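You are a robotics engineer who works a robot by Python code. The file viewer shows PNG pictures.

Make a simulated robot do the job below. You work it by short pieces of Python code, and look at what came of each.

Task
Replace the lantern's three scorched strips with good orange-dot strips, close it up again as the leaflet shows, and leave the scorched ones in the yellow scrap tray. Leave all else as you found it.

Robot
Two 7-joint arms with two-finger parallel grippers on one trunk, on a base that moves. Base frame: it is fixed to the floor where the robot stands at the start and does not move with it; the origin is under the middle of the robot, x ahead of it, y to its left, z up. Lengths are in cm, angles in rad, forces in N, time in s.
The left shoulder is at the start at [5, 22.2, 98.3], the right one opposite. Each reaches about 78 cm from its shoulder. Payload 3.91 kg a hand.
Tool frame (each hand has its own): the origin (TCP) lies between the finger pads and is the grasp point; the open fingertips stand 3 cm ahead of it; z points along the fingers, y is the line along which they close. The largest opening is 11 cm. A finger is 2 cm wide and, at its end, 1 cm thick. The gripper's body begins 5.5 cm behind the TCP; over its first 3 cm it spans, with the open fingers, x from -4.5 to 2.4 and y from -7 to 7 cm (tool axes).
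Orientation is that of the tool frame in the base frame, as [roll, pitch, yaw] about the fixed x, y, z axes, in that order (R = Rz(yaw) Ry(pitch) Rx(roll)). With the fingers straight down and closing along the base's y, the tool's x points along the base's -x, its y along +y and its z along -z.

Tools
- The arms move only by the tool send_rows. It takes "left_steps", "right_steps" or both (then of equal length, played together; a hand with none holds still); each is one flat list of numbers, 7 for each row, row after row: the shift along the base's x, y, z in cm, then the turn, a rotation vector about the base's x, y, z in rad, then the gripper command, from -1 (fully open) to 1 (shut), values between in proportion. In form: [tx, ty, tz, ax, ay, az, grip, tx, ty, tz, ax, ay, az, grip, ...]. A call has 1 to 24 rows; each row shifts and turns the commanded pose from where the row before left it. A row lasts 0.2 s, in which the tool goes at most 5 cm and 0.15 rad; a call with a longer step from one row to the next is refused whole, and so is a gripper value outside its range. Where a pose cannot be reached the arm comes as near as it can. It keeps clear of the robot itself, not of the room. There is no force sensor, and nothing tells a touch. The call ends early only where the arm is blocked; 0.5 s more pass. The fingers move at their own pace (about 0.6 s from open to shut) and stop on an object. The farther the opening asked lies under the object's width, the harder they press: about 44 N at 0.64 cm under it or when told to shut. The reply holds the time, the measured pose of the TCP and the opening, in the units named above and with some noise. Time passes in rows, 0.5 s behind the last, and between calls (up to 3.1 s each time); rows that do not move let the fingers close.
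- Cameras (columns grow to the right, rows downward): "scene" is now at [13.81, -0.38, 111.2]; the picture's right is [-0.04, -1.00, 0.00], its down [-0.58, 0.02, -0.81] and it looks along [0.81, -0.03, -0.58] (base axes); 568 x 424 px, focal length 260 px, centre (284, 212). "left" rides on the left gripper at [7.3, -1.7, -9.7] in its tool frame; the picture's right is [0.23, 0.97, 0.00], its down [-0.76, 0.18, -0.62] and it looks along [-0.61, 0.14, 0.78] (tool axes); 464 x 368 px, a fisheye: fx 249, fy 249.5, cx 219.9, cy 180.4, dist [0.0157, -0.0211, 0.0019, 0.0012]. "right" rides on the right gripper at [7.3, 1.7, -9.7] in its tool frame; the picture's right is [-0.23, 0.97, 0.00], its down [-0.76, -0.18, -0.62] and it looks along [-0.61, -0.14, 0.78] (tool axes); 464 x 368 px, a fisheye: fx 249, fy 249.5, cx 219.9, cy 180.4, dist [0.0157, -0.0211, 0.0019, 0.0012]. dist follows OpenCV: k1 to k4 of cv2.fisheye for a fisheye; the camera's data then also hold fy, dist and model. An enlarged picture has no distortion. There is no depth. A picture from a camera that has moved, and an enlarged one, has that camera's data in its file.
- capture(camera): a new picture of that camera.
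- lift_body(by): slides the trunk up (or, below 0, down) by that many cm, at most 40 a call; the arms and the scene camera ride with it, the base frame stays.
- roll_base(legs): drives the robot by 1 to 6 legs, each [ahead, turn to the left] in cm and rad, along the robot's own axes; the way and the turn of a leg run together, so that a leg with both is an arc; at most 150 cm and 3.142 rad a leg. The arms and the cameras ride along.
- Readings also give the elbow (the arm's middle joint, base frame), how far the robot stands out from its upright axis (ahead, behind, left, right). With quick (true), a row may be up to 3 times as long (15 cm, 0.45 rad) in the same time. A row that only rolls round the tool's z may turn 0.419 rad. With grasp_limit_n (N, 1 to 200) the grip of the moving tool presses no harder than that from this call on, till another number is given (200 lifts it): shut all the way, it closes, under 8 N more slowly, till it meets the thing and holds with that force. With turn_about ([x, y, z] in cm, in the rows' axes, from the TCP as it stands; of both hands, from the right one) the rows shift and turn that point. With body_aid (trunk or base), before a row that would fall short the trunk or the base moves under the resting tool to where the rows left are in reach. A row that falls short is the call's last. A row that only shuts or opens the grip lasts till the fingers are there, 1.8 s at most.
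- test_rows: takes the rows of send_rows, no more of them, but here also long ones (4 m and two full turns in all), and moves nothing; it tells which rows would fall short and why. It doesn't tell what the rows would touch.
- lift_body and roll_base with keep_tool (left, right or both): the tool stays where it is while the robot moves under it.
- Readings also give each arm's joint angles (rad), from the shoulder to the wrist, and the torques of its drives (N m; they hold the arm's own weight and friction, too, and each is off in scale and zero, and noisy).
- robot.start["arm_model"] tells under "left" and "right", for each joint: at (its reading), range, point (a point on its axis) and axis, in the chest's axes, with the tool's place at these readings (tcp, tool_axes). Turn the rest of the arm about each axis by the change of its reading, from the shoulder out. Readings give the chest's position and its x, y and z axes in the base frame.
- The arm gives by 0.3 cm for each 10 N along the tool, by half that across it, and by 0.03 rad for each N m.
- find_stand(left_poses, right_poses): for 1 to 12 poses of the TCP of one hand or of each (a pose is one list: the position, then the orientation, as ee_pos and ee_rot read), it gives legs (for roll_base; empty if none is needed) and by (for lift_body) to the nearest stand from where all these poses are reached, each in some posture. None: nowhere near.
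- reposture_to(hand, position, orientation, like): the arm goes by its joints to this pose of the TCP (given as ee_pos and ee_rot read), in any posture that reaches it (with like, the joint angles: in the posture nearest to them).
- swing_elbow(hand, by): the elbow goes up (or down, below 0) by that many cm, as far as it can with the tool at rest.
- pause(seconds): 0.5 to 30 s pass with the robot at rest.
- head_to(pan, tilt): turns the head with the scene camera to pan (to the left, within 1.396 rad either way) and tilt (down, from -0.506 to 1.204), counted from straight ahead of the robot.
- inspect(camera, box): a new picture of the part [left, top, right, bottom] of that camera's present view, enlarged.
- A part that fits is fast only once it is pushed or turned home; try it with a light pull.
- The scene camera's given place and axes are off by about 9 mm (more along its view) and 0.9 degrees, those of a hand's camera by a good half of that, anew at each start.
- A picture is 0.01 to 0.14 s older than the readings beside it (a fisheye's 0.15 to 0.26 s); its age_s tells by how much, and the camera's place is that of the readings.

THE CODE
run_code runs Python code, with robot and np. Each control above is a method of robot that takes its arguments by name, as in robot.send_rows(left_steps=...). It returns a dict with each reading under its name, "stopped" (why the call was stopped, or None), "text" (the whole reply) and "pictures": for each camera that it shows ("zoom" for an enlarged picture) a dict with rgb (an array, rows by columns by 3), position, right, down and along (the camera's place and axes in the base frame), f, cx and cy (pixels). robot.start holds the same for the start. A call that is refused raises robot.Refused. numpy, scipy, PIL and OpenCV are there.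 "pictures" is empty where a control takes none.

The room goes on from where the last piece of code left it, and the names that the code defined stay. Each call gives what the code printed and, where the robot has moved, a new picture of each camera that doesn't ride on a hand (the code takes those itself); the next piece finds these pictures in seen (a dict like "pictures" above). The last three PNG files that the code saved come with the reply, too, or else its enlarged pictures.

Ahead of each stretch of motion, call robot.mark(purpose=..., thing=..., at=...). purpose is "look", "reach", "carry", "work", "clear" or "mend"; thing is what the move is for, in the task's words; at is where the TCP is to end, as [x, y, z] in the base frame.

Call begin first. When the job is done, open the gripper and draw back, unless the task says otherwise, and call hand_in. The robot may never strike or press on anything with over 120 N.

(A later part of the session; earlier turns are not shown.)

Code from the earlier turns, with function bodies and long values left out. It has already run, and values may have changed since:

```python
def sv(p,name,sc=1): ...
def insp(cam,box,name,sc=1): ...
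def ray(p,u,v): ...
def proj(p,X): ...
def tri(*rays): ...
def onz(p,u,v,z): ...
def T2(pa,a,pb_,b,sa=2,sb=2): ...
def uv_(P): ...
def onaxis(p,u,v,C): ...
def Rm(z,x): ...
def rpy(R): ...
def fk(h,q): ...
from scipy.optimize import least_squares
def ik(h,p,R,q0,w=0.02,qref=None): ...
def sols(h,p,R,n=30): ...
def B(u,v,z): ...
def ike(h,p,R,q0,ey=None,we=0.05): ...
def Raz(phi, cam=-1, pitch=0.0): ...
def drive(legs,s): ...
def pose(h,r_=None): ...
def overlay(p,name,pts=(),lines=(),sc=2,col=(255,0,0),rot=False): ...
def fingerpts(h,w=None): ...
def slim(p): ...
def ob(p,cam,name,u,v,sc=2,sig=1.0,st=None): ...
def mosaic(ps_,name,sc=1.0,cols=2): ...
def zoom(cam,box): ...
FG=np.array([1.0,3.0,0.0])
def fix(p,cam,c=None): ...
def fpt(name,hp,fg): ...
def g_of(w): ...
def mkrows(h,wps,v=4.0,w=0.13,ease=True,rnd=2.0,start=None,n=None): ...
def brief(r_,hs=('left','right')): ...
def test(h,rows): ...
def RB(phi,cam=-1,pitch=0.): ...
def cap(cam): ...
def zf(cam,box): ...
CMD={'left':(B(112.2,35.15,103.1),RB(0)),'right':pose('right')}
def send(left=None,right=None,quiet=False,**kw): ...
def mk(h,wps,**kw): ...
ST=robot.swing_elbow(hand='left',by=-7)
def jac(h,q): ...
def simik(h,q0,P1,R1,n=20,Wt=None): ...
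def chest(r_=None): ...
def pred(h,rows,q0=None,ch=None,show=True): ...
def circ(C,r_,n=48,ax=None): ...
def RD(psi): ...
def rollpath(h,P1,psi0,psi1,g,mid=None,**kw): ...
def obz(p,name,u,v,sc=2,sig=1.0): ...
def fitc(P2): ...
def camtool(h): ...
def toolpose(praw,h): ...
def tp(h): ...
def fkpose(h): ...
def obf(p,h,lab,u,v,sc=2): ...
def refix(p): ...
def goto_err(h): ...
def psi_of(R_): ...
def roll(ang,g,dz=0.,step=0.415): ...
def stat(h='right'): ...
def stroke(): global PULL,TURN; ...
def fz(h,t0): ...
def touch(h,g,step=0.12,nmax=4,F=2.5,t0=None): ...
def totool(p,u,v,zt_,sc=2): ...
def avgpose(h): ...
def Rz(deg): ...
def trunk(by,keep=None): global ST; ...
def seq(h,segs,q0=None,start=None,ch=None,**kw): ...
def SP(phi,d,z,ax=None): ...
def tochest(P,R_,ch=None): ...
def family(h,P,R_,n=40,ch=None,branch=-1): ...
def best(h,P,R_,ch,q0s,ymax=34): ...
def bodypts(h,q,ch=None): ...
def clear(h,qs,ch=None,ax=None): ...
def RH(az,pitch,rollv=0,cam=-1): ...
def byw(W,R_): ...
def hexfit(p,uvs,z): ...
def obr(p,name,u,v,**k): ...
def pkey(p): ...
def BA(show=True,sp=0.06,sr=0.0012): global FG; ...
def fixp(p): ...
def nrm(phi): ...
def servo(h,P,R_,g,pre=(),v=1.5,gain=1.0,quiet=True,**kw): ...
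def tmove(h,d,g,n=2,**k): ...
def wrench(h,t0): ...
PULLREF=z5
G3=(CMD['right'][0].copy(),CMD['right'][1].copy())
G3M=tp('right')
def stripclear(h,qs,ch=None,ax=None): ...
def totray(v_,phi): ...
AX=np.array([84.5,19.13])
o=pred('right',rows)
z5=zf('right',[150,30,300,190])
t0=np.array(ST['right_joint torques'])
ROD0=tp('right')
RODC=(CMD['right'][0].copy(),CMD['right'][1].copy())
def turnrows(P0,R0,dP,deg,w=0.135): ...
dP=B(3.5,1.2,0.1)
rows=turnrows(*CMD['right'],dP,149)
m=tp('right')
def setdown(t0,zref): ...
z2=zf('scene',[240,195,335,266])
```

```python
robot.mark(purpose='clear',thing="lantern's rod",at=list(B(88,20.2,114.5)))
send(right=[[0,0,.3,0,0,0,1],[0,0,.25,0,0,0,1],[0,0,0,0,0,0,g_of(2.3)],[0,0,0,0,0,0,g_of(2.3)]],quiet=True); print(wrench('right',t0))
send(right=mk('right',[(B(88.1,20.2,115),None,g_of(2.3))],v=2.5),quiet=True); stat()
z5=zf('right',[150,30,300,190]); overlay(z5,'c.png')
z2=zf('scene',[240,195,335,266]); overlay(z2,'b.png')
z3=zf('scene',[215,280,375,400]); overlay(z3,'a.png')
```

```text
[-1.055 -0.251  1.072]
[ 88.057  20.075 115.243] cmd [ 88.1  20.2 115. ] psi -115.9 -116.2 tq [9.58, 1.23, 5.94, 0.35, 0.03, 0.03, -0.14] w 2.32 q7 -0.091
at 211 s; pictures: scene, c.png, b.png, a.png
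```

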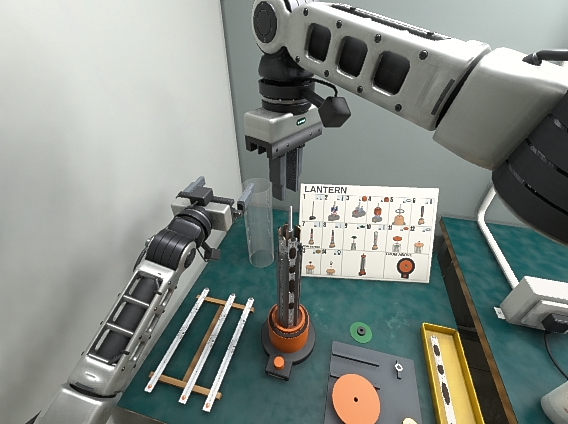

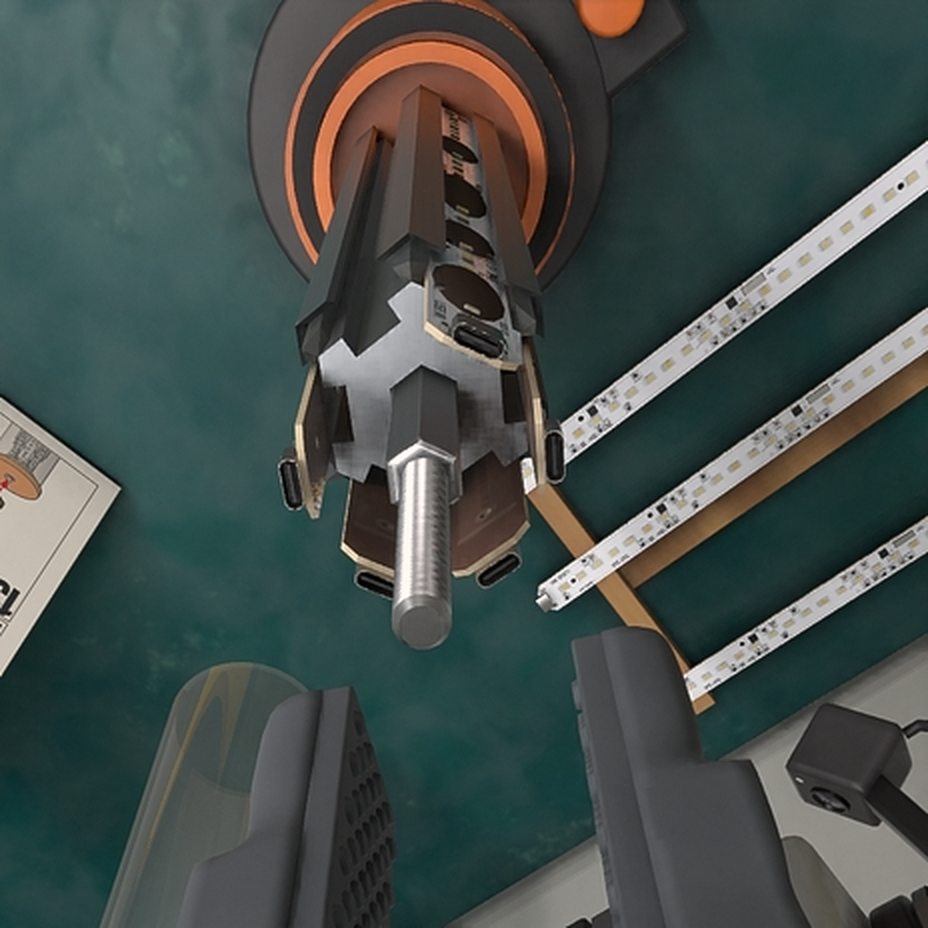

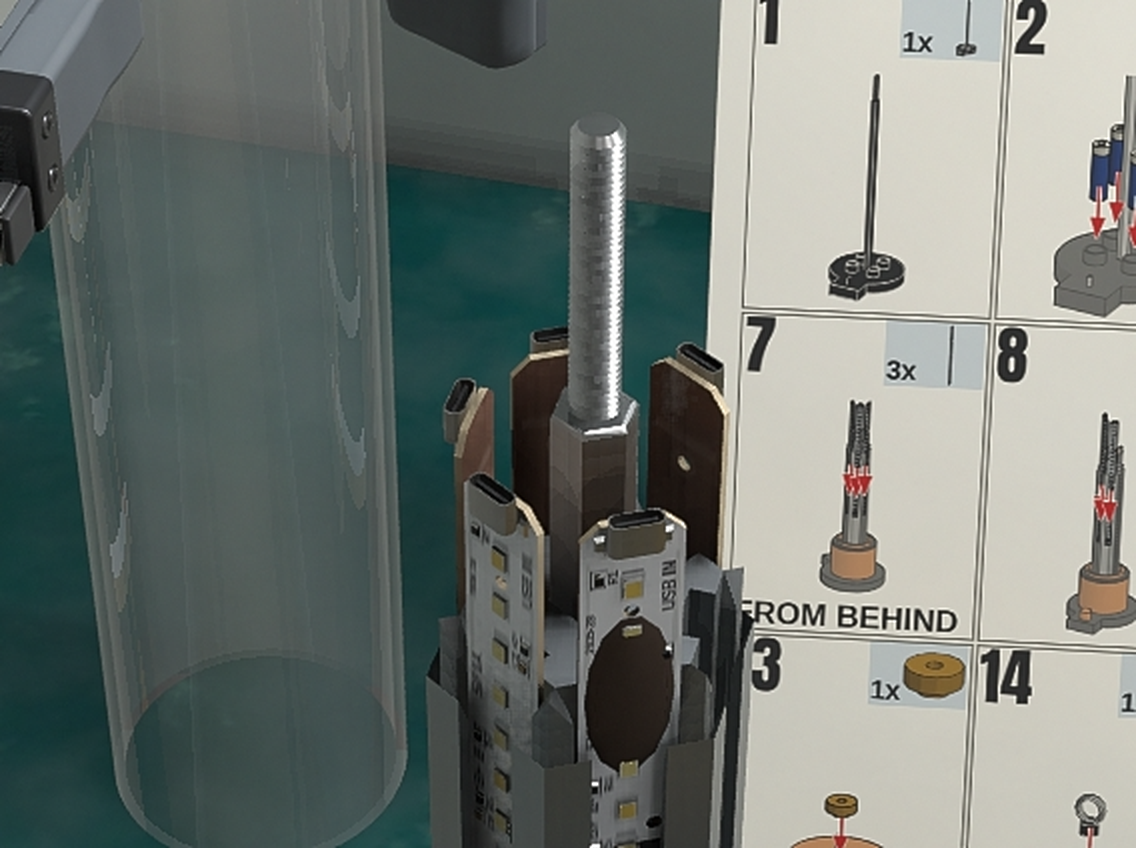

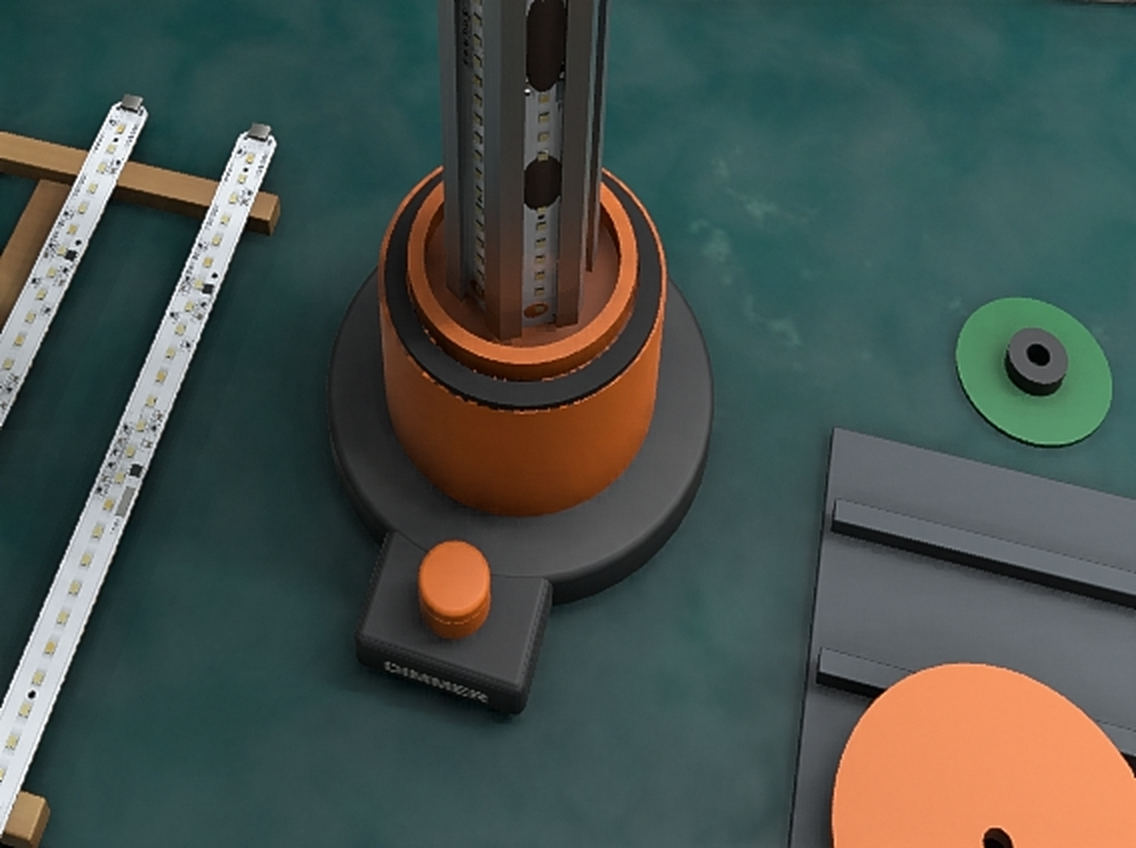

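```python
def lanfit(views,x0,show=True):
    # views: (pic, {k:(u,v)}) ; k = slot index (x60 deg from phi) or 'rod'
    def X_(w,k): return B(w[0],w[1],109.47+w[3]) if k=='rod' else SP(w[2]+60*k,w[4],104.15+w[3],w[:2])
    def f(w): return np.r_[np.concatenate([(proj(p,X_(w,k))*2-a)/2/p['f']*np.linalg.norm(X_(w,k)-p['position'])/0.03 for p,d in views for k,a in d.items()]),w[3]/0.08,(w[4]-2.16)/0.03]
    s=least_squares(f,[*x0,0,2.16]); 
    if show: print('axis',s.x[:2],'phi',round(s.x[2],2),'dz',round(s.x[3],2),'r',round(s.x[4],2),'max res cm',np.abs(s.fun[:-2]).max()*0.03)
    return s.x
w=lanfit([(z5,{0:(479,341),-1:(555,450),-2:(498,569),-3:(373,580),2:(290,484),'rod':(421,624)}),(z2,{0:(636,520),-1:(491,489),-2:(462,395),2:(701,357),'rod':(599,126)})],(88,20,29))
AX=w[:2].copy(); PH=w[2]
c,C=chest()
for zt in (116,122):
  for phi in (PH,PH-10,PH-20):
    s='trunk %d phi %d:'%(zt,phi)
    for z in (102.4,115,127):
        m,q,e=best('left',SP(phi,4.7,z),RB(phi,-1),(np.r_[c[:2],zt],C),[np.array([0.5,0.2,-0.6,2.1,-0.9,-1.3,0.7])],34); s+=' z%d m=%.2f %s'%(z,m,np.round(e))
    print(s)
```

```text
axis [88.464 19.501] phi 27.61 dz 0.02 r 2.2 max res cm 0.18667036525453115
trunk 116 phi 27: z102 m=0.40 [ 17.  22. -28.] z115 m=0.24 [ 24.  18. -23.] z127 m=0.12 [ 29.  13. -15.]
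trunk 116 phi 17: z102 m=0.38 [ 15.  25. -28.] z115 m=0.25 [ 24.  21. -23.] z127 m=0.17 [ 29.  15. -15.]
trunk 116 phi 7: z102 m=0.26 [ 17.  32. -26.] z115 m=0.13 [ 21.  23. -25.] z127 m=0.20 [ 30.  17. -16.]
trunk 122 phi 27: z102 m=0.47 [ 13.  23. -29.] z115 m=0.24 [ 22.  21. -25.] z127 m=0.19 [ 26.  14. -20.]
trunk 122 phi 17: z102 m=0.50 [ 13.  27. -28.] z115 m=0.29 [ 18.  22. -27.] z127 m=0.26 [ 26.  17. -21.]
trunk 122 phi 7: z102 m=0.39 [ 16.  34. -25.] z115 m=0.17 [ 18.  27. -27.] z127 m=0.15 [ 26.  19. -21.]
at 211 s; pictures: none, as the robot has not moved
```

```python
rows=mk('right',[(B(82.5,14,116),RH(50,66),None),(SP(PH,11,108.5),RH(PH+5,25),None),(SP(PH,9,102.6),RH(PH,0),None),(SP(PH,1.98+3.8,102.4),None,None)],w=0.14); o=pred('right',rows); print(clear('right',o['qs'][2:-4]),test('right',rows))
o2=pred('right',mkrows('right',[(SP(PH,4.7,128),None,None)],start=(SP(PH,4.7,102.4),RH(PH,0))),q0=o['q'])
if o['margin']>0:
    robot.mark(purpose='reach',thing='scorched strip 2',at=list(SP(PH,4.72,102.4)))
    send(right=rows); stat()
    z5=zf('right',[190,110,270,190]); overlay(z5,'c.png',rot=True)
    z2=zf('scene',[240,205,335,276]); overlay(z2,'b.png')
```

```text
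right rows 15: q end [ 1.06  0.31 -1.79  1.95 -0.64 -1.26  1.71] margin 0.21 (j4) maxdq 0.31 elbow v -23.1..-6.0 z>=107.4 end [ 69.6 -20.3 107.5] wrist v<=18.4 err 0.00
lantern 1.4 lowest 99.0 wall 33.9 every row is in reach
right rows 8: q end [ 1.53  0.27 -1.32  2.16  0.14 -1.42  1.34] margin 0.33 (j4) maxdq 0.12 elbow v -20.5..-19.2 z>=108.4 end [ 73.7 -19.2 121.4] wrist v<=8.0 err 0.00
t 214.8 stopped None
 right uvz [ 83.264  16.805 102.33 ] z-axis [0.886 0.464 0.004] x-axis [ 0.007 -0.005 -1.   ] w 2.32 q [ 1.09  0.3  -1.82  1.94 -0.64 -1.27  1.74] tq [ 7.22 -1.57  8.42  3.76 -0.65 -0.13 -0.14] elbow [ 70.1 -19.9 108.1]
  meas-cmd right [-0.079 -0.017 -0.07 ] [-4.736 -7.412  1.108]
[ 83.285  16.623 102.412] cmd [ 83.343  16.822 102.4  ] psi -33.1 -76.8 tq [7.22, -1.57, 8.42, 3.76, -0.65, -0.13, -0.14] w 2.32 q7 1.744
at 215 s; pictures: scene, c.png, b.png
```

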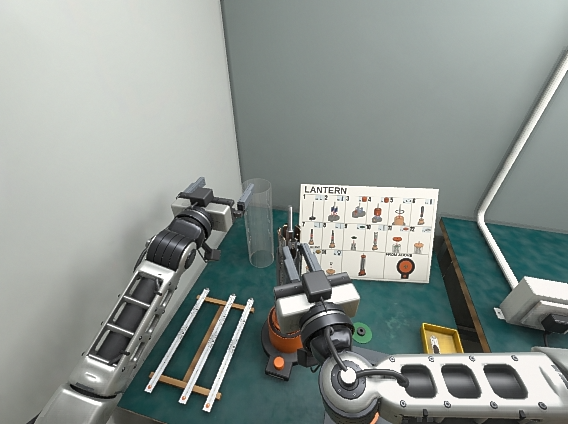

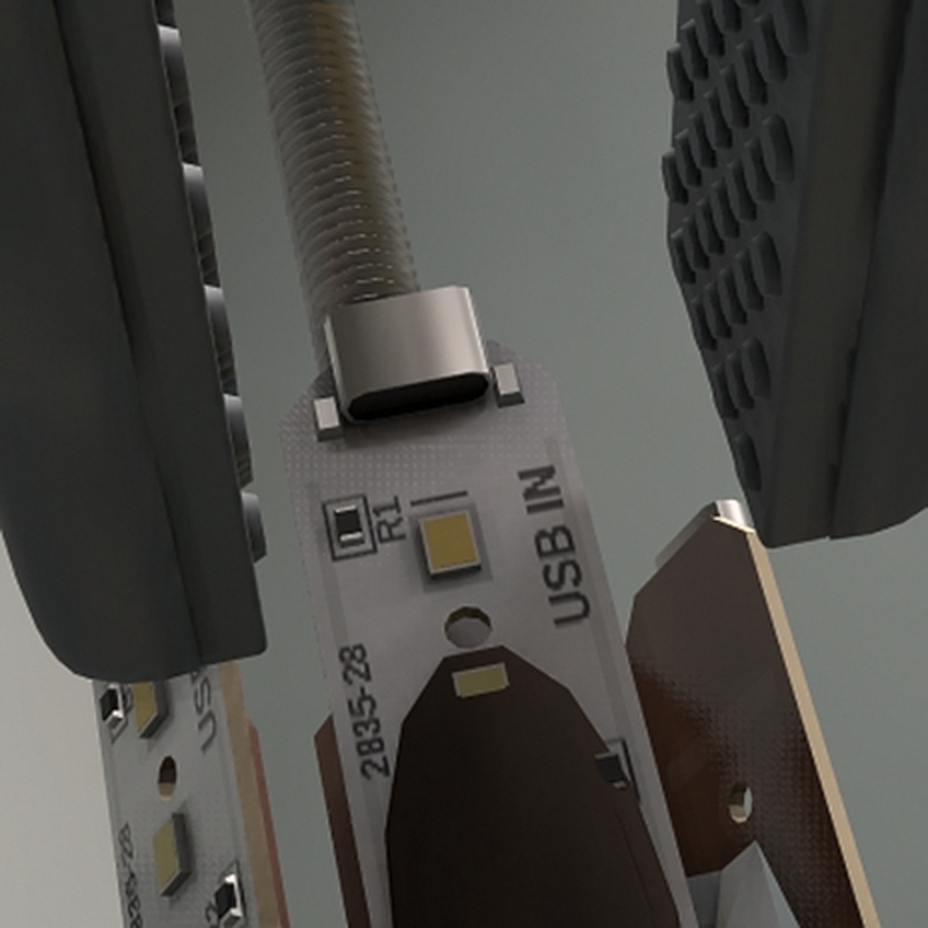

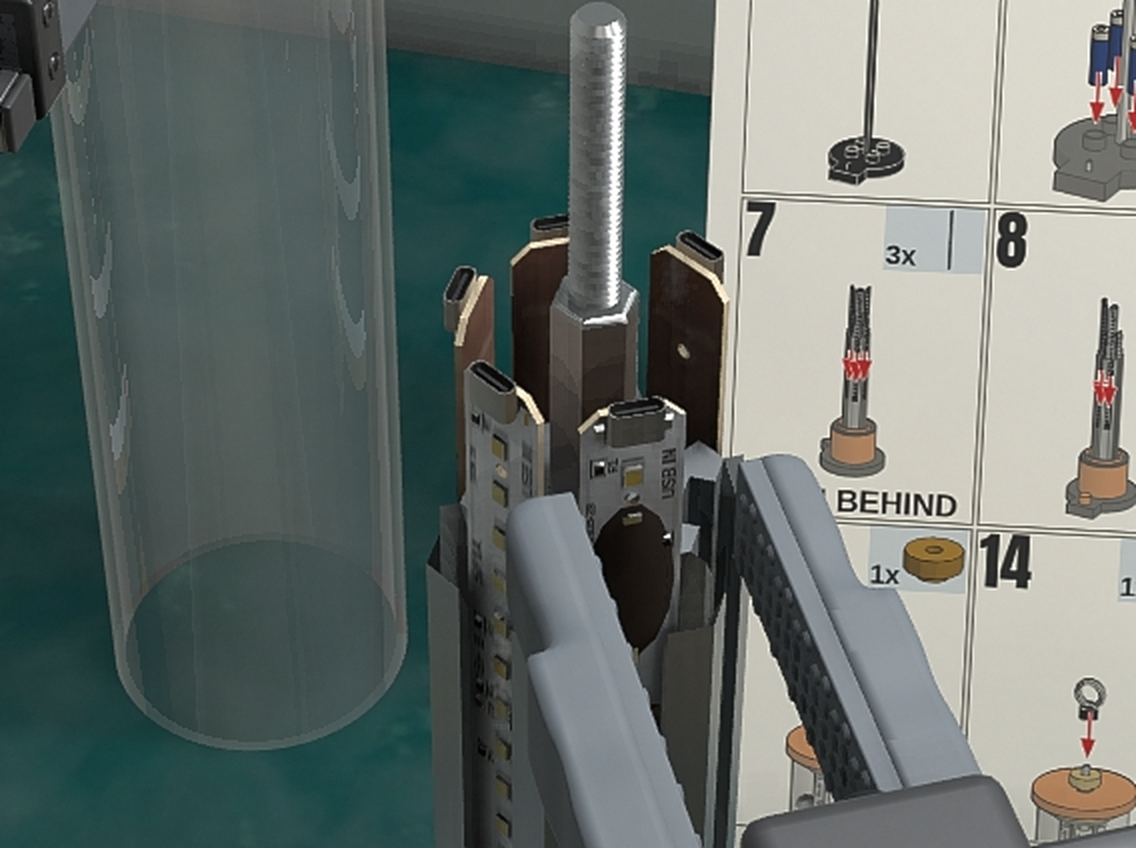

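```python
def stripintool(zh,zs,led_h,hole_h,led_s,hole_s):
    P_,R_=toolpose(zh['raw'],zh['cam']); out=[]
    for a,b,zk in ((led_h,led_s,102.635),(hole_h,hole_s,102.13)):
        rh=ray(zh,(928-a[0])/2,(928-a[1])/2); X,e=tri(rh,ray(zs,b[0]/2,b[1]/2)); X2=rh[0]+rh[1]*(zk-rh[0][2])/rh[1][2]
        print('tri',R_.T@(X-P_),e,'z',round(X[2],2),'by height',R_.T@(X2-P_)); out.append(R_.T@(X-P_))
    return out
o=stripintool(z5,z2,(450,542),(467,627),(633,474),(632,497))
P_,R_=toolpose(z5['raw'],'right')
for k,a in (('--',(737,462)),('-+',(571,493))): print(k,proj(z2,fpt('R:'+k,(P_,R_,ST['right_grip_width']),FG))*2,a)
print(totool(refix(PULLREF),928-487,928-460,2.74),totool(refix(PULLREF),928-466,928-371,2.68))
```

```text
tri [-0.067  0.128  4.017] [0.05, 0.05] z 102.49 by height [-0.209  0.154  4.286]
tri [0.44  0.134 4.048] [0.05, 0.05] z 101.99 by height [0.297 0.163 4.344]
-- [742.988 466.734] (737, 462)
-+ [575.643 496.788] (571, 493)
[0.243 0.002 2.74 ] [-0.263  0.004  2.68 ]
at 215 s; pictures: none, as the robot has not moved
```

```python
for zt_ in (3.9,4.3):
    a,b=totool(z5,928-279,928-430,zt_),totool(z5,928-553,928-368,zt_); print(zt_,np.linalg.norm(a-b))
t0=np.array(ST['right_joint torques'])
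tmove('right',[0,0.13,1.15],g_of(2.3),n=3); print(wrench('right',t0),R_.T@(tp('right')[0]-P_))
z5=zf('right',[190,110,270,190]); overlay(z5,'c.png',rot=True)
z2=zf('scene',[240,205,335,276]); overlay(z2,'b.png')
```

```text
3.9 1.574119915465733
4.3 1.6216366198659928
[0.012 0.213 0.43 ] [-0.101  0.025  1.261]
at 216 s; pictures: scene, c.png, b.png
```

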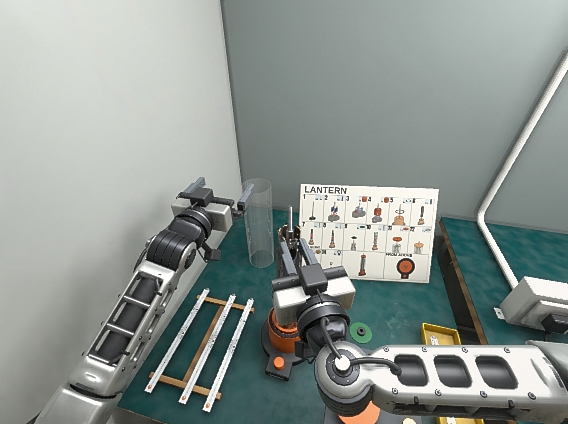

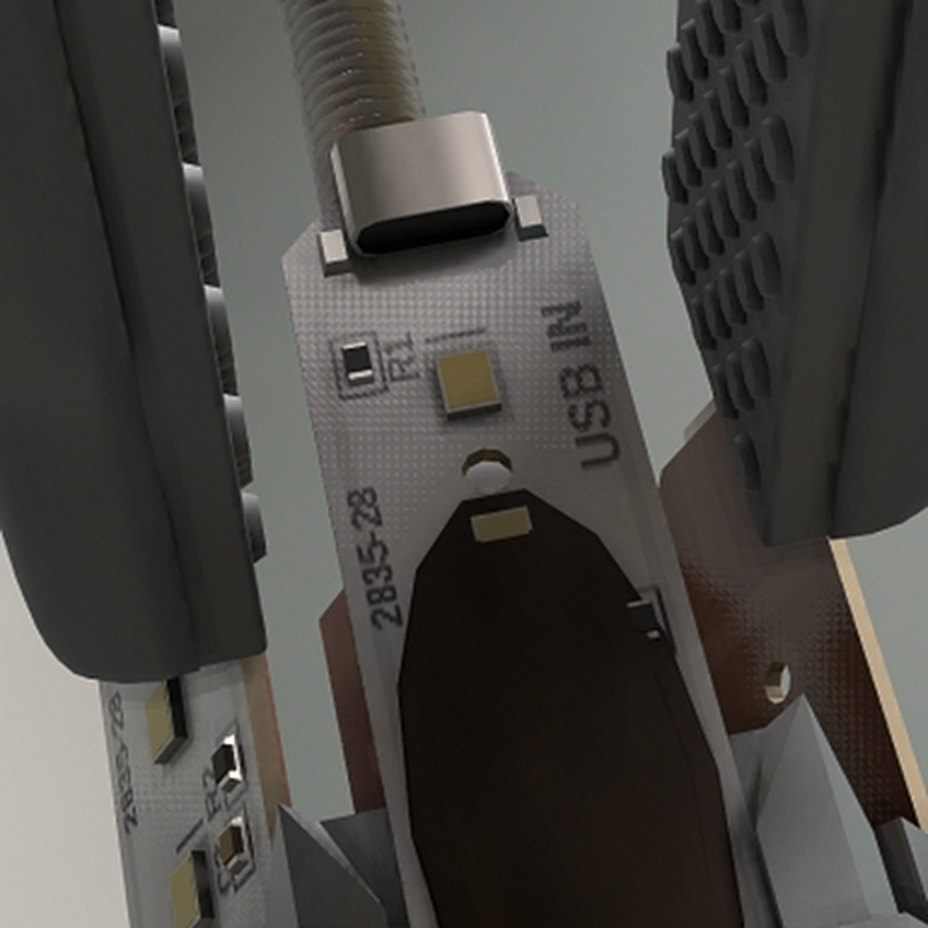

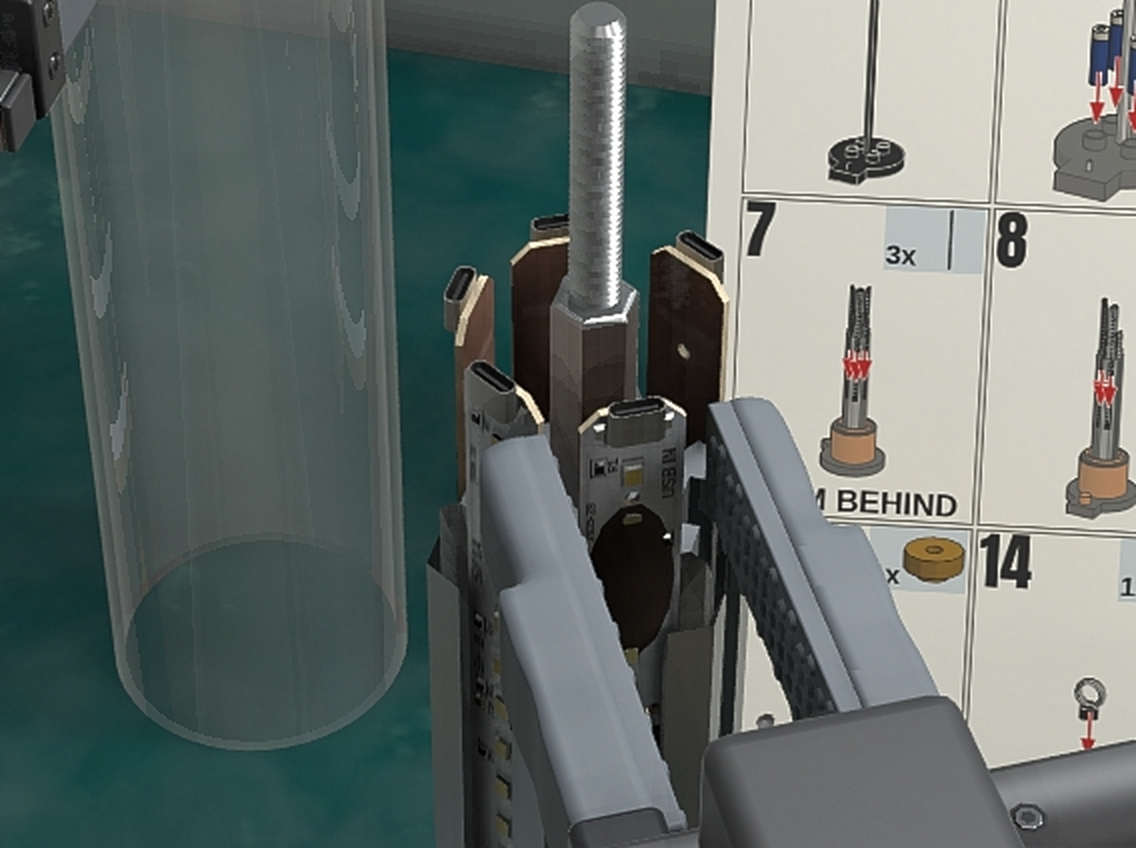

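```python
o=stripintool(z5,z2,(466,381),(487,470),(633,474),(632,497))
dz_=float(np.clip(o[1][2]-2.76,0,0.15)); print(dz_)
if dz_>0.04: tmove('right',[0,0,dz_],g_of(2.3),n=1)
def pull(name):
    global G3,G3M
    send(right=[[0,0,0,0,0,0,1]],grasp_limit_n=15,quiet=True); print('w',ST['right_grip_width'])
    G3=(CMD['right'][0].copy(),CMD['right'][1].copy()); G3M=tp('right')
    a=zf('right',[190,110,270,190])
    robot.mark(purpose='work',thing='pull %s out'%name,at=list(G3[0]+[0,0,25.6]))
    send(right=mk('right',[(G3[0]+[0,0,3],None,1)],v=1),quiet=True)
    b=zf('right',[190,110,270,190]); mosaic([a,b],'c.png')
    z2=zf('scene',[240,195,335,266]); overlay(z2,'b.png')
pull('scorched strip 2')
```

```text
tri [-0.139  0.062  2.591] [0.04, 0.04] z 102.66 by height [-0.114  0.03   2.539]
tri [0.373 0.062 2.63 ] [0.04, 0.04] z 102.15 by height [0.392 0.029 2.585]
0.0
w 1.54
cell 464 464 [(464, 464), (464, 464)]
at 218 s; pictures: scene, c.png, b.png
```

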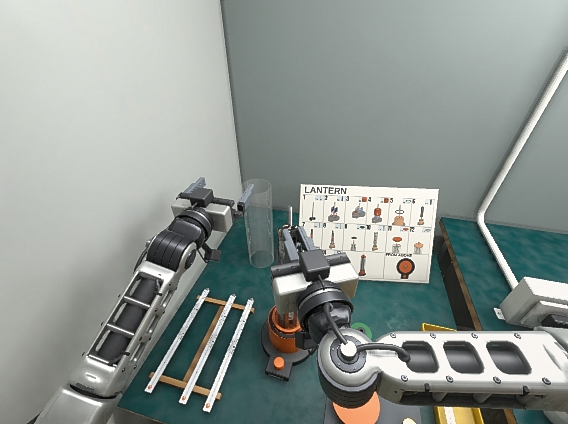

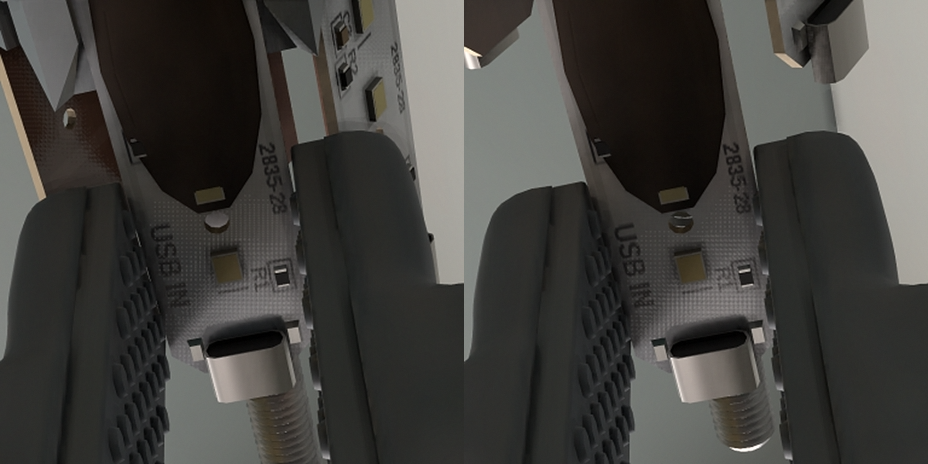

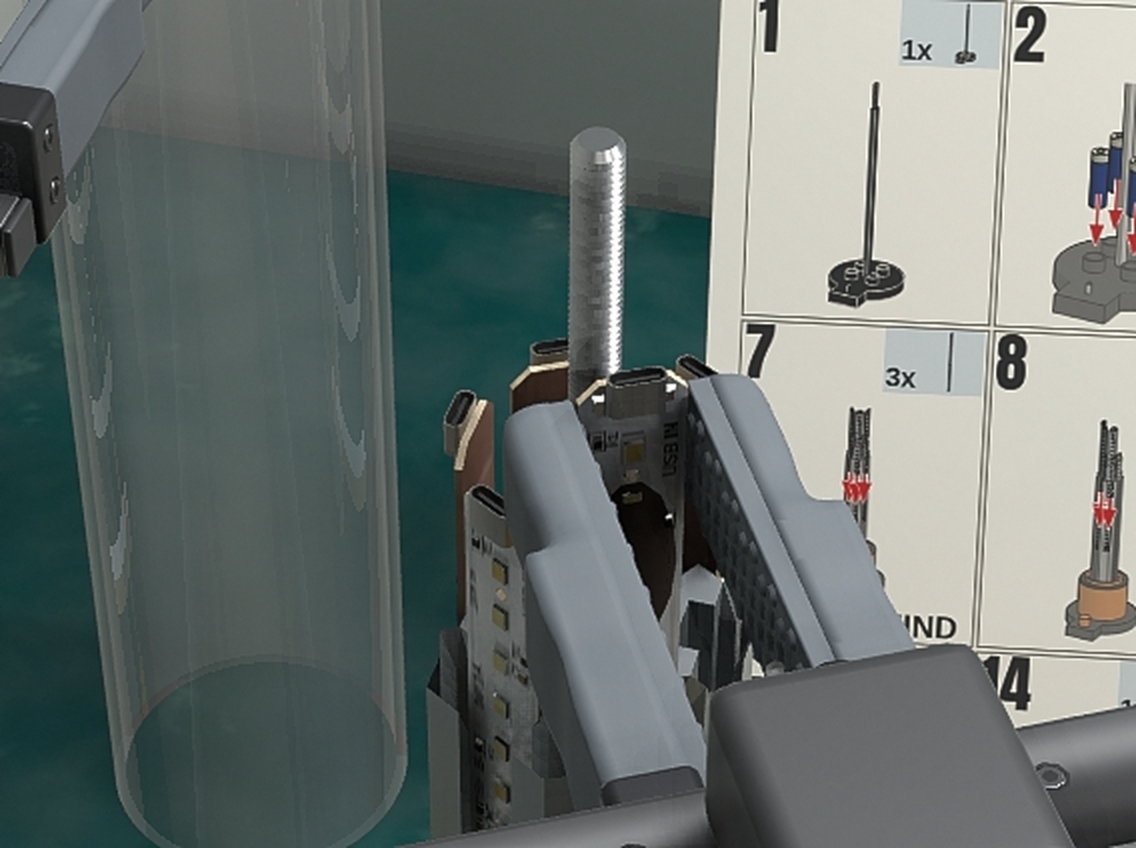

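```python
send(right=mk('right',[(G3[0]+[0,0,14],None,1)],v=2.4,ease=False),quiet=True); m=tp('right'); print(G3M[1].T@(m[0]-G3M[0]))
send(right=mk('right',[(G3[0]+[0,0,25.6],None,1)],v=2.4),quiet=True); m=tp('right'); print(G3M[1].T@(m[0]-G3M[0]))
z2=zf('scene',[240,205,335,276]); overlay(z2,'b.png')
c,C=chest(); chL=(np.r_[c[:2],110.2],C); chH=(np.r_[c[:2],122.1],C)
CMD['left']=avgpose('left')
st=(CMD['left'][0]-[0,0,12],CMD['left'][1])
q=seq('left',[('to rack',[(B(96,35,84),RH(0,50),None),(B(95.25,32.7,75),RD(180),None),(B(95.25,32.7,70.1),None,None)]),('lift',[(B(95.25,32.7,78),None,None)])],start=st,ch=chL)
rows=mkrows('left',[(B(93,32.7,104),RH(0,65),None),(B(87,29,122),RH(10,25),None),(SP(15,9,128),RH(20,3),None),(SP(PH,4.8,129.5),RH(PH,0),None),(SP(PH,4.8,102.4),None,None)],start=(B(95.25,32.7,90),RD(180)))
o=pred('left',rows,q0=q,ch=chH); print(clear('left',o['qs'],chH),stripclear('left',o['qs'][:-12],chH)); print(np.round(o['qs'][::3],2)); print(np.round(o['el'][::3],1))
```

```text
[-14.019  -0.093   0.128]
[-25.535  -0.011   0.366]
to rack: left rows 15: q end [ 0.78  0.17 -0.33  0.85  0.35 -1.58  0.12] margin 0.27 (j6) maxdq 0.19 elbow v 35.8..41.6 z>=82.6 end [66.6 35.8 90.7] wrist v<=37.0 err 0.00
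lift: left rows 4: q end [ 0.82  0.2  -0.31  1.06  0.37 -1.82  0.16] margin 0.18 (j6) maxdq 0.09 elbow v 36.1..36.8 z>=90.7 end [67.2 36.8 91.6] wrist v<=32.9 err 0.00
left rows 22: q end [ 0.66  0.25 -1.37  1.88 -0.93 -1.93  1.4 ] margin -0.23 (j6) maxdq 0.22 elbow v 31.0..39.7 z>=99.2 end [62.8 37.  99.2] wrist v<=32.9 err 0.00
lantern -2.6 lowest 87.4 wall 9.6 strip: lantern 6.8 own arm 8.0 lowest 87.5
[[ 0.78  0.22 -0.29  1.2   0.37 -1.86  0.19]
 [ 0.71  0.3  -0.22  1.75  0.37 -1.95  0.27]
 [ 0.73  0.29 -0.26  2.12  0.21 -1.98  0.42]
 [ 0.86  0.26 -0.43  2.34 -0.06 -2.03  0.53]
 [ 1.1   0.07 -0.94  2.32 -0.58 -2.24  0.66]
 [ 1.05  0.1  -1.09  2.11 -0.74 -2.13  0.84]
 [ 0.81  0.21 -1.27  2.05 -0.86 -2.03  1.14]
 [ 0.66  0.25 -1.37  1.88 -0.93 -1.93  1.4 ]]
[[ 66.4  37.5 102.8]
 [ 64.7  39.7 101.8]
 [ 65.   39.6 102. ]
 [ 67.6  38.4 104.6]
 [ 71.6  31.9 109.7]
 [ 70.7  32.7 108. ]
 [ 66.1  35.9 102.1]
 [ 62.8  37.   99.2]]
at 221 s; pictures: scene, b.png
```

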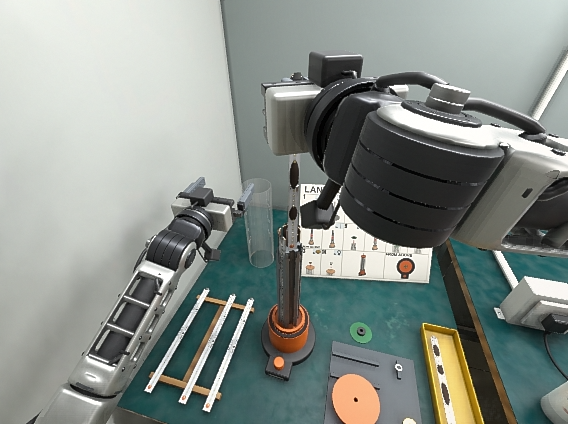

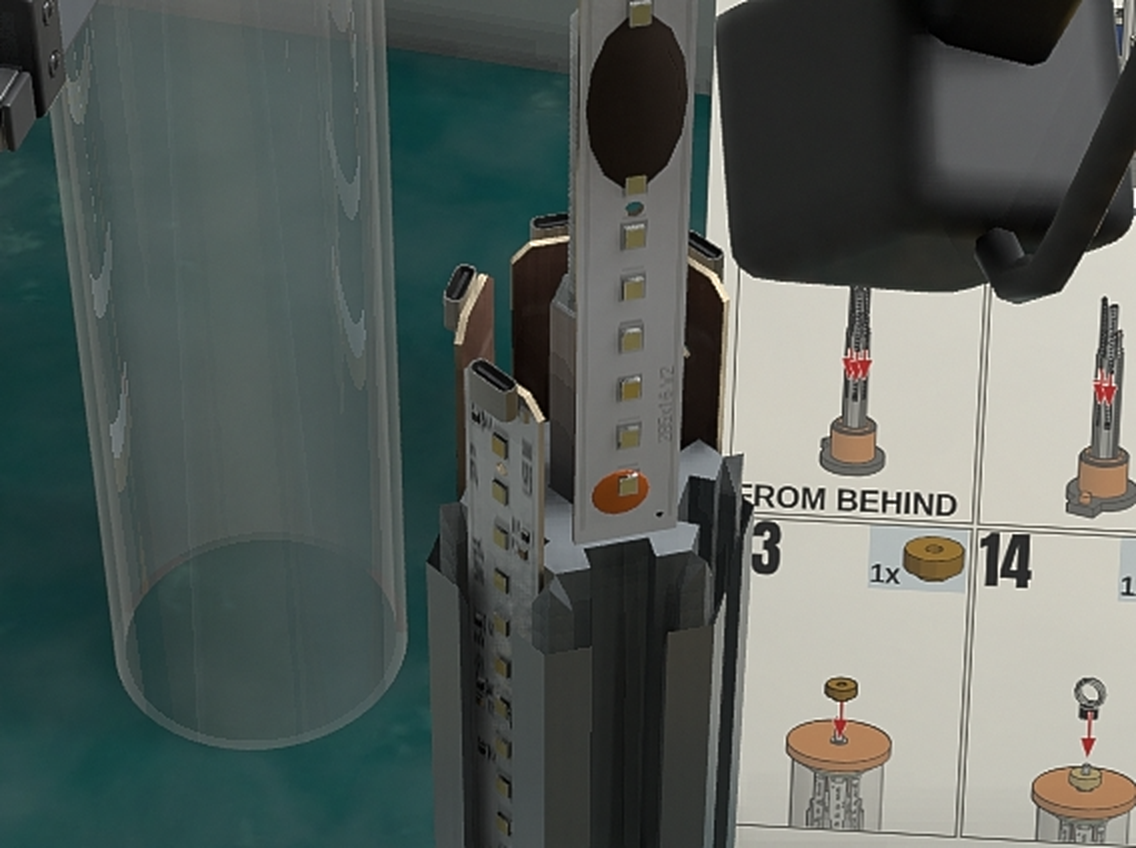

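```python
def leftpath(phi,ztop=129.5):
    mid=phi*0.5
    return [(B(94,32.7,92),RH(0,75),None),(B(90,31,110),RH(phi*0.3,40),None),(SP(phi,9.5,126),RH(phi*0.8,8),None),(SP(phi,7,ztop),RH(phi,0),None),(SP(phi,4.8,ztop),None,None),(SP(phi,4.8,102.4),None,None)]
for zt in (111,):
  ch=(np.r_[c[:2],zt],C)
  for phi in (-92.4,-52,-40,8,0,-10):
    rows=mkrows('left',leftpath(phi),start=(B(95.25,32.7,78),RD(180))); print(zt,phi,end=' ')
    o=pred('left',rows,q0=q,ch=ch); print('    ',clear('left',o['qs'][:-9],ch),stripclear('left',o['qs'][:-10],ch),'q6',np.round(o['qs'][::3,5],2),'q4',np.round(o['qs'][:,3].max(),2),'top',np.round(o['qs'][-8],2),np.round(o['el'][-8]))
```

```text
111 -92.4 left rows 29: q end [ 0.76 -0.02  0.44  1.41  1.5  -2.03 -0.99] margin -0.05 (j6) maxdq 0.16 elbow v 31.7..40.2 z>=90.7 end [66.3 31.7 90.7] wrist v<=47.3 err 0.00
     lantern 1.3 lowest 76.3 wall 2.0 strip: lantern 4.9 own arm 3.6 lowest 77.0 q6 [-1.86 -2.05 -2.05 -2.02 -1.98 -1.96 -1.97 -1.97 -2.01 -2.03] q4 1.98 top [ 1.34  0.03  0.38  1.27  1.52 -1.97 -0.53] [ 74.  33. 106.]
111 -52 left rows 25: q end [ 0.32 -0.14  0.35  2.16  1.15 -1.5  -0.75] margin -0.06 (j6) maxdq 0.16 elbow v 28.0..39.9 z>=83.5 end [55.5 28.  83.5] wrist v<=40.0 err 0.00
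     lantern 1.0 lowest 76.3 wall 9.3 strip: lantern 6.7 own arm 4.1 lowest 77.0 q6 [-1.86 -2.05 -2.06 -2.03 -1.99 -1.86 -1.72 -1.6  -1.5 ] q4 2.2 top [ 1.12  0.01  0.24  2.02  1.01 -1.74 -0.12] [ 72.  32. 100.]
111 -40 left rows 24: q end [ 0.17 -0.07  0.18  2.32  0.94 -1.22 -0.59] margin -0.06 (j6) maxdq 0.16 elbow v 29.8..39.8 z>=82.0 end [51.4 29.8 82. ] wrist v<=36.1 err 0.00
     lantern 0.8 lowest 76.3 wall 9.5 strip: lantern 6.9 own arm 4.3 lowest 77.0 q6 [-1.86 -2.05 -2.07 -2.04 -2.02 -1.78 -1.61 -1.35] q4 2.36 top [ 1.1   0.03  0.11  2.16  0.79 -1.72  0.02] [72. 33. 99.]
111 8 left rows 24: q end [ 0.75  0.45 -1.16  2.34 -0.65 -1.72  1.1 ] margin -0.29 (j6) maxdq 0.16 elbow v 31.1..42.7 z>=91.4 end [63.9 42.7 91.4] wrist v<=32.9 err 0.00
     lantern 0.0 lowest 76.3 wall 10.1 strip: lantern 4.4 own arm 5.1 lowest 77.0 q6 [-1.87 -2.05 -2.1  -2.14 -2.27 -2.12 -1.99 -1.81] q4 2.38 top [ 1.38  0.12 -0.69  2.18 -0.15 -2.04  0.63] [ 74.  34. 107.]
111 0 left rows 24: q end [ 0.56  0.5  -0.96  2.41 -0.58 -1.46  1.  ] margin -0.25 (j6) maxdq 0.19 elbow v 32.3..44.2 z>=88.8 end [59.7 44.2 88.8] wrist v<=32.9 err 0.00
     lantern 0.2 lowest 76.3 wall 10.0 strip: lantern 4.9 own arm 5.1 lowest 77.0 q6 [-1.86 -2.05 -2.09 -2.12 -2.23 -2.03 -1.85 -1.59] q4 2.46 top [ 1.3   0.14 -0.56  2.25 -0.03 -1.95  0.56] [ 73.  34. 105.]
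111 -10 left rows 24: q end [ 0.27  0.43 -0.61  2.46 -0.37 -1.1   0.71] margin -0.18 (j6) maxdq 0.19 elbow v 33.5..42.9 z>=85.0 end [53.4 42.9 85. ] wrist v<=32.9 err 0.00
     lantern 0.3 lowest 76.2 wall 9.9 strip: lantern 5.6 own arm 5.0 lowest 77.0 q6 [-1.86 -2.05 -2.08 -2.1  -2.17 -1.92 -1.69 -1.3 ] q4 2.51 top [ 1.21  0.13 -0.38  2.3   0.15 -1.84  0.45] [ 73.  35. 102.]
at 221 s; pictures: none, as the robot has not moved
```

```python
AX0=AX.copy()
for ax in ((88.5,19.5),(96,19)):
  AX=np.array(ax)
  for zt in (111,118):
    ch=(np.r_[c[:2],zt],C)
    for phi in (-52,-32,-2,8,27):
        w_=[(B(94,32.7,88+zt-111),RH(0,65),None),(B(90,31,106),RH(phi*0.3,28),None),(SP(phi,9.5,124),RH(phi*0.8,2),None),(SP(phi,7,129.5),RH(phi,0),None),(SP(phi,4.8,129.5),None,None),(SP(phi,4.8,102.4),None,None)]
        rows=mkrows('left',w_,start=(B(95.25,32.7,76+zt-111),RD(180))); o=pred('left',rows,q0=q,ch=ch,show=False); e=o['qs'][-8:]
        print(ax,zt,phi,'q6 min all %.2f stroke %.2f q4 max %.2f q2 min %.2f elbow v max %.1f'%(o['qs'][:,5].min(),e[:,5].min(),o['qs'][:,3].max(),e[:,1].min(),o['el'][:,1].max()))
AX=AX0
```

```text
(88.5, 19.5) 111 -52 q6 min all -1.88 stroke -1.64 q4 max 2.24 q2 min 0.01 elbow v max 41.2
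(88.5, 19.5) 111 -32 q6 min all -1.88 stroke -1.70 q4 max 2.44 q2 min 0.13 elbow v max 40.9
(88.5, 19.5) 111 -2 q6 min all -2.14 stroke -1.94 q4 max 2.47 q2 min 0.07 elbow v max 42.6
(88.5, 19.5) 111 8 q6 min all -2.21 stroke -2.04 q4 max 2.38 q2 min 0.04 elbow v max 41.0
(88.5, 19.5) 111 27 q6 min all -2.30 stroke -2.19 q4 max 2.27 q2 min -0.05 elbow v max 40.0
(88.5, 19.5) 118 -52 q6 min all -1.88 stroke -1.46 q4 max 2.33 q2 min 0.10 elbow v max 42.1
(88.5, 19.5) 118 -32 q6 min all -1.88 stroke -1.55 q4 max 2.53 q2 min 0.21 elbow v max 41.6
(88.5, 19.5) 118 -2 q6 min all -2.01 stroke -1.84 q4 max 2.54 q2 min 0.07 elbow v max 42.6
(88.5, 19.5) 118 8 q6 min all -2.08 stroke -1.94 q4 max 2.47 q2 min 0.01 elbow v max 41.4
(88.5, 19.5) 118 27 q6 min all -2.20 stroke -2.10 q4 max 2.34 q2 min -0.08 elbow v max 40.4
(96, 19) 111 -52 q6 min all -1.88 stroke -1.49 q4 max 2.18 q2 min 0.05 elbow v max 41.2
(96, 19) 111 -32 q6 min all -1.88 stroke -1.47 q4 max 2.23 q2 min 0.13 elbow v max 40.9
(96, 19) 111 -2 q6 min all -1.88 stroke -1.67 q4 max 2.26 q2 min 0.07 elbow v max 40.4
(96, 19) 111 8 q6 min all -1.94 stroke -1.76 q4 max 2.25 q2 min 0.04 elbow v max 40.3
(96, 19) 111 27 q6 min all -2.05 stroke -1.93 q4 max 2.21 q2 min -0.07 elbow v max 40.0
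(96, 19) 118 -52 q6 min all -1.88 stroke -1.35 q4 max 2.22 q2 min 0.13 elbow v max 41.8
(96, 19) 118 -32 q6 min all -1.88 stroke -1.34 q4 max 2.30 q2 min 0.19 elbow v max 41.5
(96, 19) 118 -2 q6 min all -1.88 stroke -1.58 q4 max 2.34 q2 min 0.07 elbow v max 41.0
(96, 19) 118 8 q6 min all -1.88 stroke -1.67 q4 max 2.31 q2 min 0.03 elbow v max 40.8
(96, 19) 118 27 q6 min all -1.95 stroke -1.86 q4 max 2.26 q2 min -0.09 elbow v max 40.4
at 221 s; pictures: none, as the robot has not moved
```

```python
import inspect as _i
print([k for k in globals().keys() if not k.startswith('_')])
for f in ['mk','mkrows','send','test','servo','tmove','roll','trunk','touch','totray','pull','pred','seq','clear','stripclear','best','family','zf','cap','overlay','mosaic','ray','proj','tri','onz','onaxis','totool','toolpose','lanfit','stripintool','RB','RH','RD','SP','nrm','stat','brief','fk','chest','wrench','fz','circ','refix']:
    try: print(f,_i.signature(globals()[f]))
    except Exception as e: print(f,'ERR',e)
stat('left');stat('right')
print({k:(v if k not in('pictures','text') else '...') for k,v in ST.items()})
p=cap('scene');overlay(p,'s.png',[],[])
```

```text
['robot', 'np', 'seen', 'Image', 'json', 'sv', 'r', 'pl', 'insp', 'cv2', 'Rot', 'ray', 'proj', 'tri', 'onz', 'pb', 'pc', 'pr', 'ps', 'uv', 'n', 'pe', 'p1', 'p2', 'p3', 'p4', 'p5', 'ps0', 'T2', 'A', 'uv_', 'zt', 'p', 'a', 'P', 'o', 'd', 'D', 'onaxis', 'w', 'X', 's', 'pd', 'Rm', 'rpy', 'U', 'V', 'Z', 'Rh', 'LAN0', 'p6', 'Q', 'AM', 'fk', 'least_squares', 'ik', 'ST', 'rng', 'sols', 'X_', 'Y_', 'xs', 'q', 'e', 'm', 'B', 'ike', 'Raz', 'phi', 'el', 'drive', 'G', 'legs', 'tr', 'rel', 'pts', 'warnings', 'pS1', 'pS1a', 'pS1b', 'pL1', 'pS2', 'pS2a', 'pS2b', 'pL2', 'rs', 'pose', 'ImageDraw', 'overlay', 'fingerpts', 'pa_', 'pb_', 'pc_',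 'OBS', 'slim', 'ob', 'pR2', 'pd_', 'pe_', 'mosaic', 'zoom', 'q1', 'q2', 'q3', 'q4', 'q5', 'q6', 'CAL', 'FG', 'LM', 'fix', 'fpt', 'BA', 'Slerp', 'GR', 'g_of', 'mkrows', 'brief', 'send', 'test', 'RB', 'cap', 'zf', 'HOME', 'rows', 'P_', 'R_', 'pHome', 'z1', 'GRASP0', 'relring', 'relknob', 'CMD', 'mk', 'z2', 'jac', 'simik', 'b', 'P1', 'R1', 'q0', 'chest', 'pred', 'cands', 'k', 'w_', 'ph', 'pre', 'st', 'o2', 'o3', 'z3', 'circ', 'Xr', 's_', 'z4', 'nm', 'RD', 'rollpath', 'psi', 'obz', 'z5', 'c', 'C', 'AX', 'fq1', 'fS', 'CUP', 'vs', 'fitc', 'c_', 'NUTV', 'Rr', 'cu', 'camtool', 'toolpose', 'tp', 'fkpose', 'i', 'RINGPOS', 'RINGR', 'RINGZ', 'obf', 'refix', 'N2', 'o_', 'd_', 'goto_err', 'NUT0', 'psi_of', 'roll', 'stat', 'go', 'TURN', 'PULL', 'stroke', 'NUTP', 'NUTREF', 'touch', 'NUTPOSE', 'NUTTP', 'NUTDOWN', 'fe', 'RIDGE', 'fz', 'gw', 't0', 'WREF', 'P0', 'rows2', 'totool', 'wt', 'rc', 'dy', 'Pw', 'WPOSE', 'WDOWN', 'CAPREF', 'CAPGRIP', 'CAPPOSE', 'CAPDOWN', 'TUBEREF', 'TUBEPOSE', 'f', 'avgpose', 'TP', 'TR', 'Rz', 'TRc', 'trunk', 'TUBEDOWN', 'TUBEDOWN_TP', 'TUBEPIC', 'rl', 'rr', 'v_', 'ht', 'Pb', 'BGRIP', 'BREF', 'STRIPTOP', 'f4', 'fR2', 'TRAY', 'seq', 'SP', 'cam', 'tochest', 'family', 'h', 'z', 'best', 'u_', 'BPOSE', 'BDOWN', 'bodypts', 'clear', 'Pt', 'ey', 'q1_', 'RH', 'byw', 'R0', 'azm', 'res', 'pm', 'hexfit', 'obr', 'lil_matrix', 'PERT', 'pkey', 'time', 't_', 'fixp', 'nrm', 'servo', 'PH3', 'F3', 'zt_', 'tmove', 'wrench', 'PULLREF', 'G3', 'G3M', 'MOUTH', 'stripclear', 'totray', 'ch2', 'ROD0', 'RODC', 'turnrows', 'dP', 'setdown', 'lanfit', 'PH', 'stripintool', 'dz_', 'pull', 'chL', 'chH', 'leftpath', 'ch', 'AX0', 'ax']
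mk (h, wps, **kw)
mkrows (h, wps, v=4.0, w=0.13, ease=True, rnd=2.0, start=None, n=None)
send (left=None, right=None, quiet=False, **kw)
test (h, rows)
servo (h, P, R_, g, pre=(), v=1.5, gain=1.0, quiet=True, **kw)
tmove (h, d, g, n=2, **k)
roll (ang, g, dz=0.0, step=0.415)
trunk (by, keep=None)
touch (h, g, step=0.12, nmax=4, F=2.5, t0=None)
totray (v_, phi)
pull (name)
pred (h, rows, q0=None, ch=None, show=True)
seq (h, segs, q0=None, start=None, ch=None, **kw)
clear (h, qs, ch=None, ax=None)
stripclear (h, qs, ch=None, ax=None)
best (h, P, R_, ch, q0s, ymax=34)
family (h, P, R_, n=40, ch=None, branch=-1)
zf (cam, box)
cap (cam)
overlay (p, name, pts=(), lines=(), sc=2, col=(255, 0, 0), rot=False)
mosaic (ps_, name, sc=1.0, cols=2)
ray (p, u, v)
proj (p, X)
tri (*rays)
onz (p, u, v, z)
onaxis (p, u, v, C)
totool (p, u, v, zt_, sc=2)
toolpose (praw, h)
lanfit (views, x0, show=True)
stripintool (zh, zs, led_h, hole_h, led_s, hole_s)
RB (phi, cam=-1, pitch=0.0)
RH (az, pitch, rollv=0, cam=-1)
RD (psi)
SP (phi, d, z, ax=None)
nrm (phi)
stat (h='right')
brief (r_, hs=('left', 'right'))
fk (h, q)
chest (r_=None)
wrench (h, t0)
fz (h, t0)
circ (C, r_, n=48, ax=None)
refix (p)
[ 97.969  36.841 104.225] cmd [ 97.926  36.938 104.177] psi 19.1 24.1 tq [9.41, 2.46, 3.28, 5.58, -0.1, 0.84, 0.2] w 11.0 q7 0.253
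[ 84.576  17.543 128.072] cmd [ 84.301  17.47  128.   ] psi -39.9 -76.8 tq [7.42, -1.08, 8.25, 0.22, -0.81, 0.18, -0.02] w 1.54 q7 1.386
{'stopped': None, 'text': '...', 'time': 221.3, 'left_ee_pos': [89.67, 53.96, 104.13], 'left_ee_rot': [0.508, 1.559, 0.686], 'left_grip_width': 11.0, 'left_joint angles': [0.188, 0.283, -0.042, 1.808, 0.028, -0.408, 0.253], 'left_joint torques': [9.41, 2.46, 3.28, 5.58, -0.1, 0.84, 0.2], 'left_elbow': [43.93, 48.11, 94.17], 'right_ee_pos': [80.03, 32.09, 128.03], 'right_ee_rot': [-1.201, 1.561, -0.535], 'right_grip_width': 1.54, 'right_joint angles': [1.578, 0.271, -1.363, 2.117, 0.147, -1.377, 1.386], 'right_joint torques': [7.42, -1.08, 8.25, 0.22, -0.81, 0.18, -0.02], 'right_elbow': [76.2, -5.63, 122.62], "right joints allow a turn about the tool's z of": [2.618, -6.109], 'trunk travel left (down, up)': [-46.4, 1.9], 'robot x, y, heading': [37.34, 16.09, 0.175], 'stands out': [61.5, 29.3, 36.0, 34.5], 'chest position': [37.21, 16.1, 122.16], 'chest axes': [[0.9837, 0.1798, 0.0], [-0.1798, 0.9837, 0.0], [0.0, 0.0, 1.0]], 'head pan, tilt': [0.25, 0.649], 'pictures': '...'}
at 221 s; pictures: s.png
```

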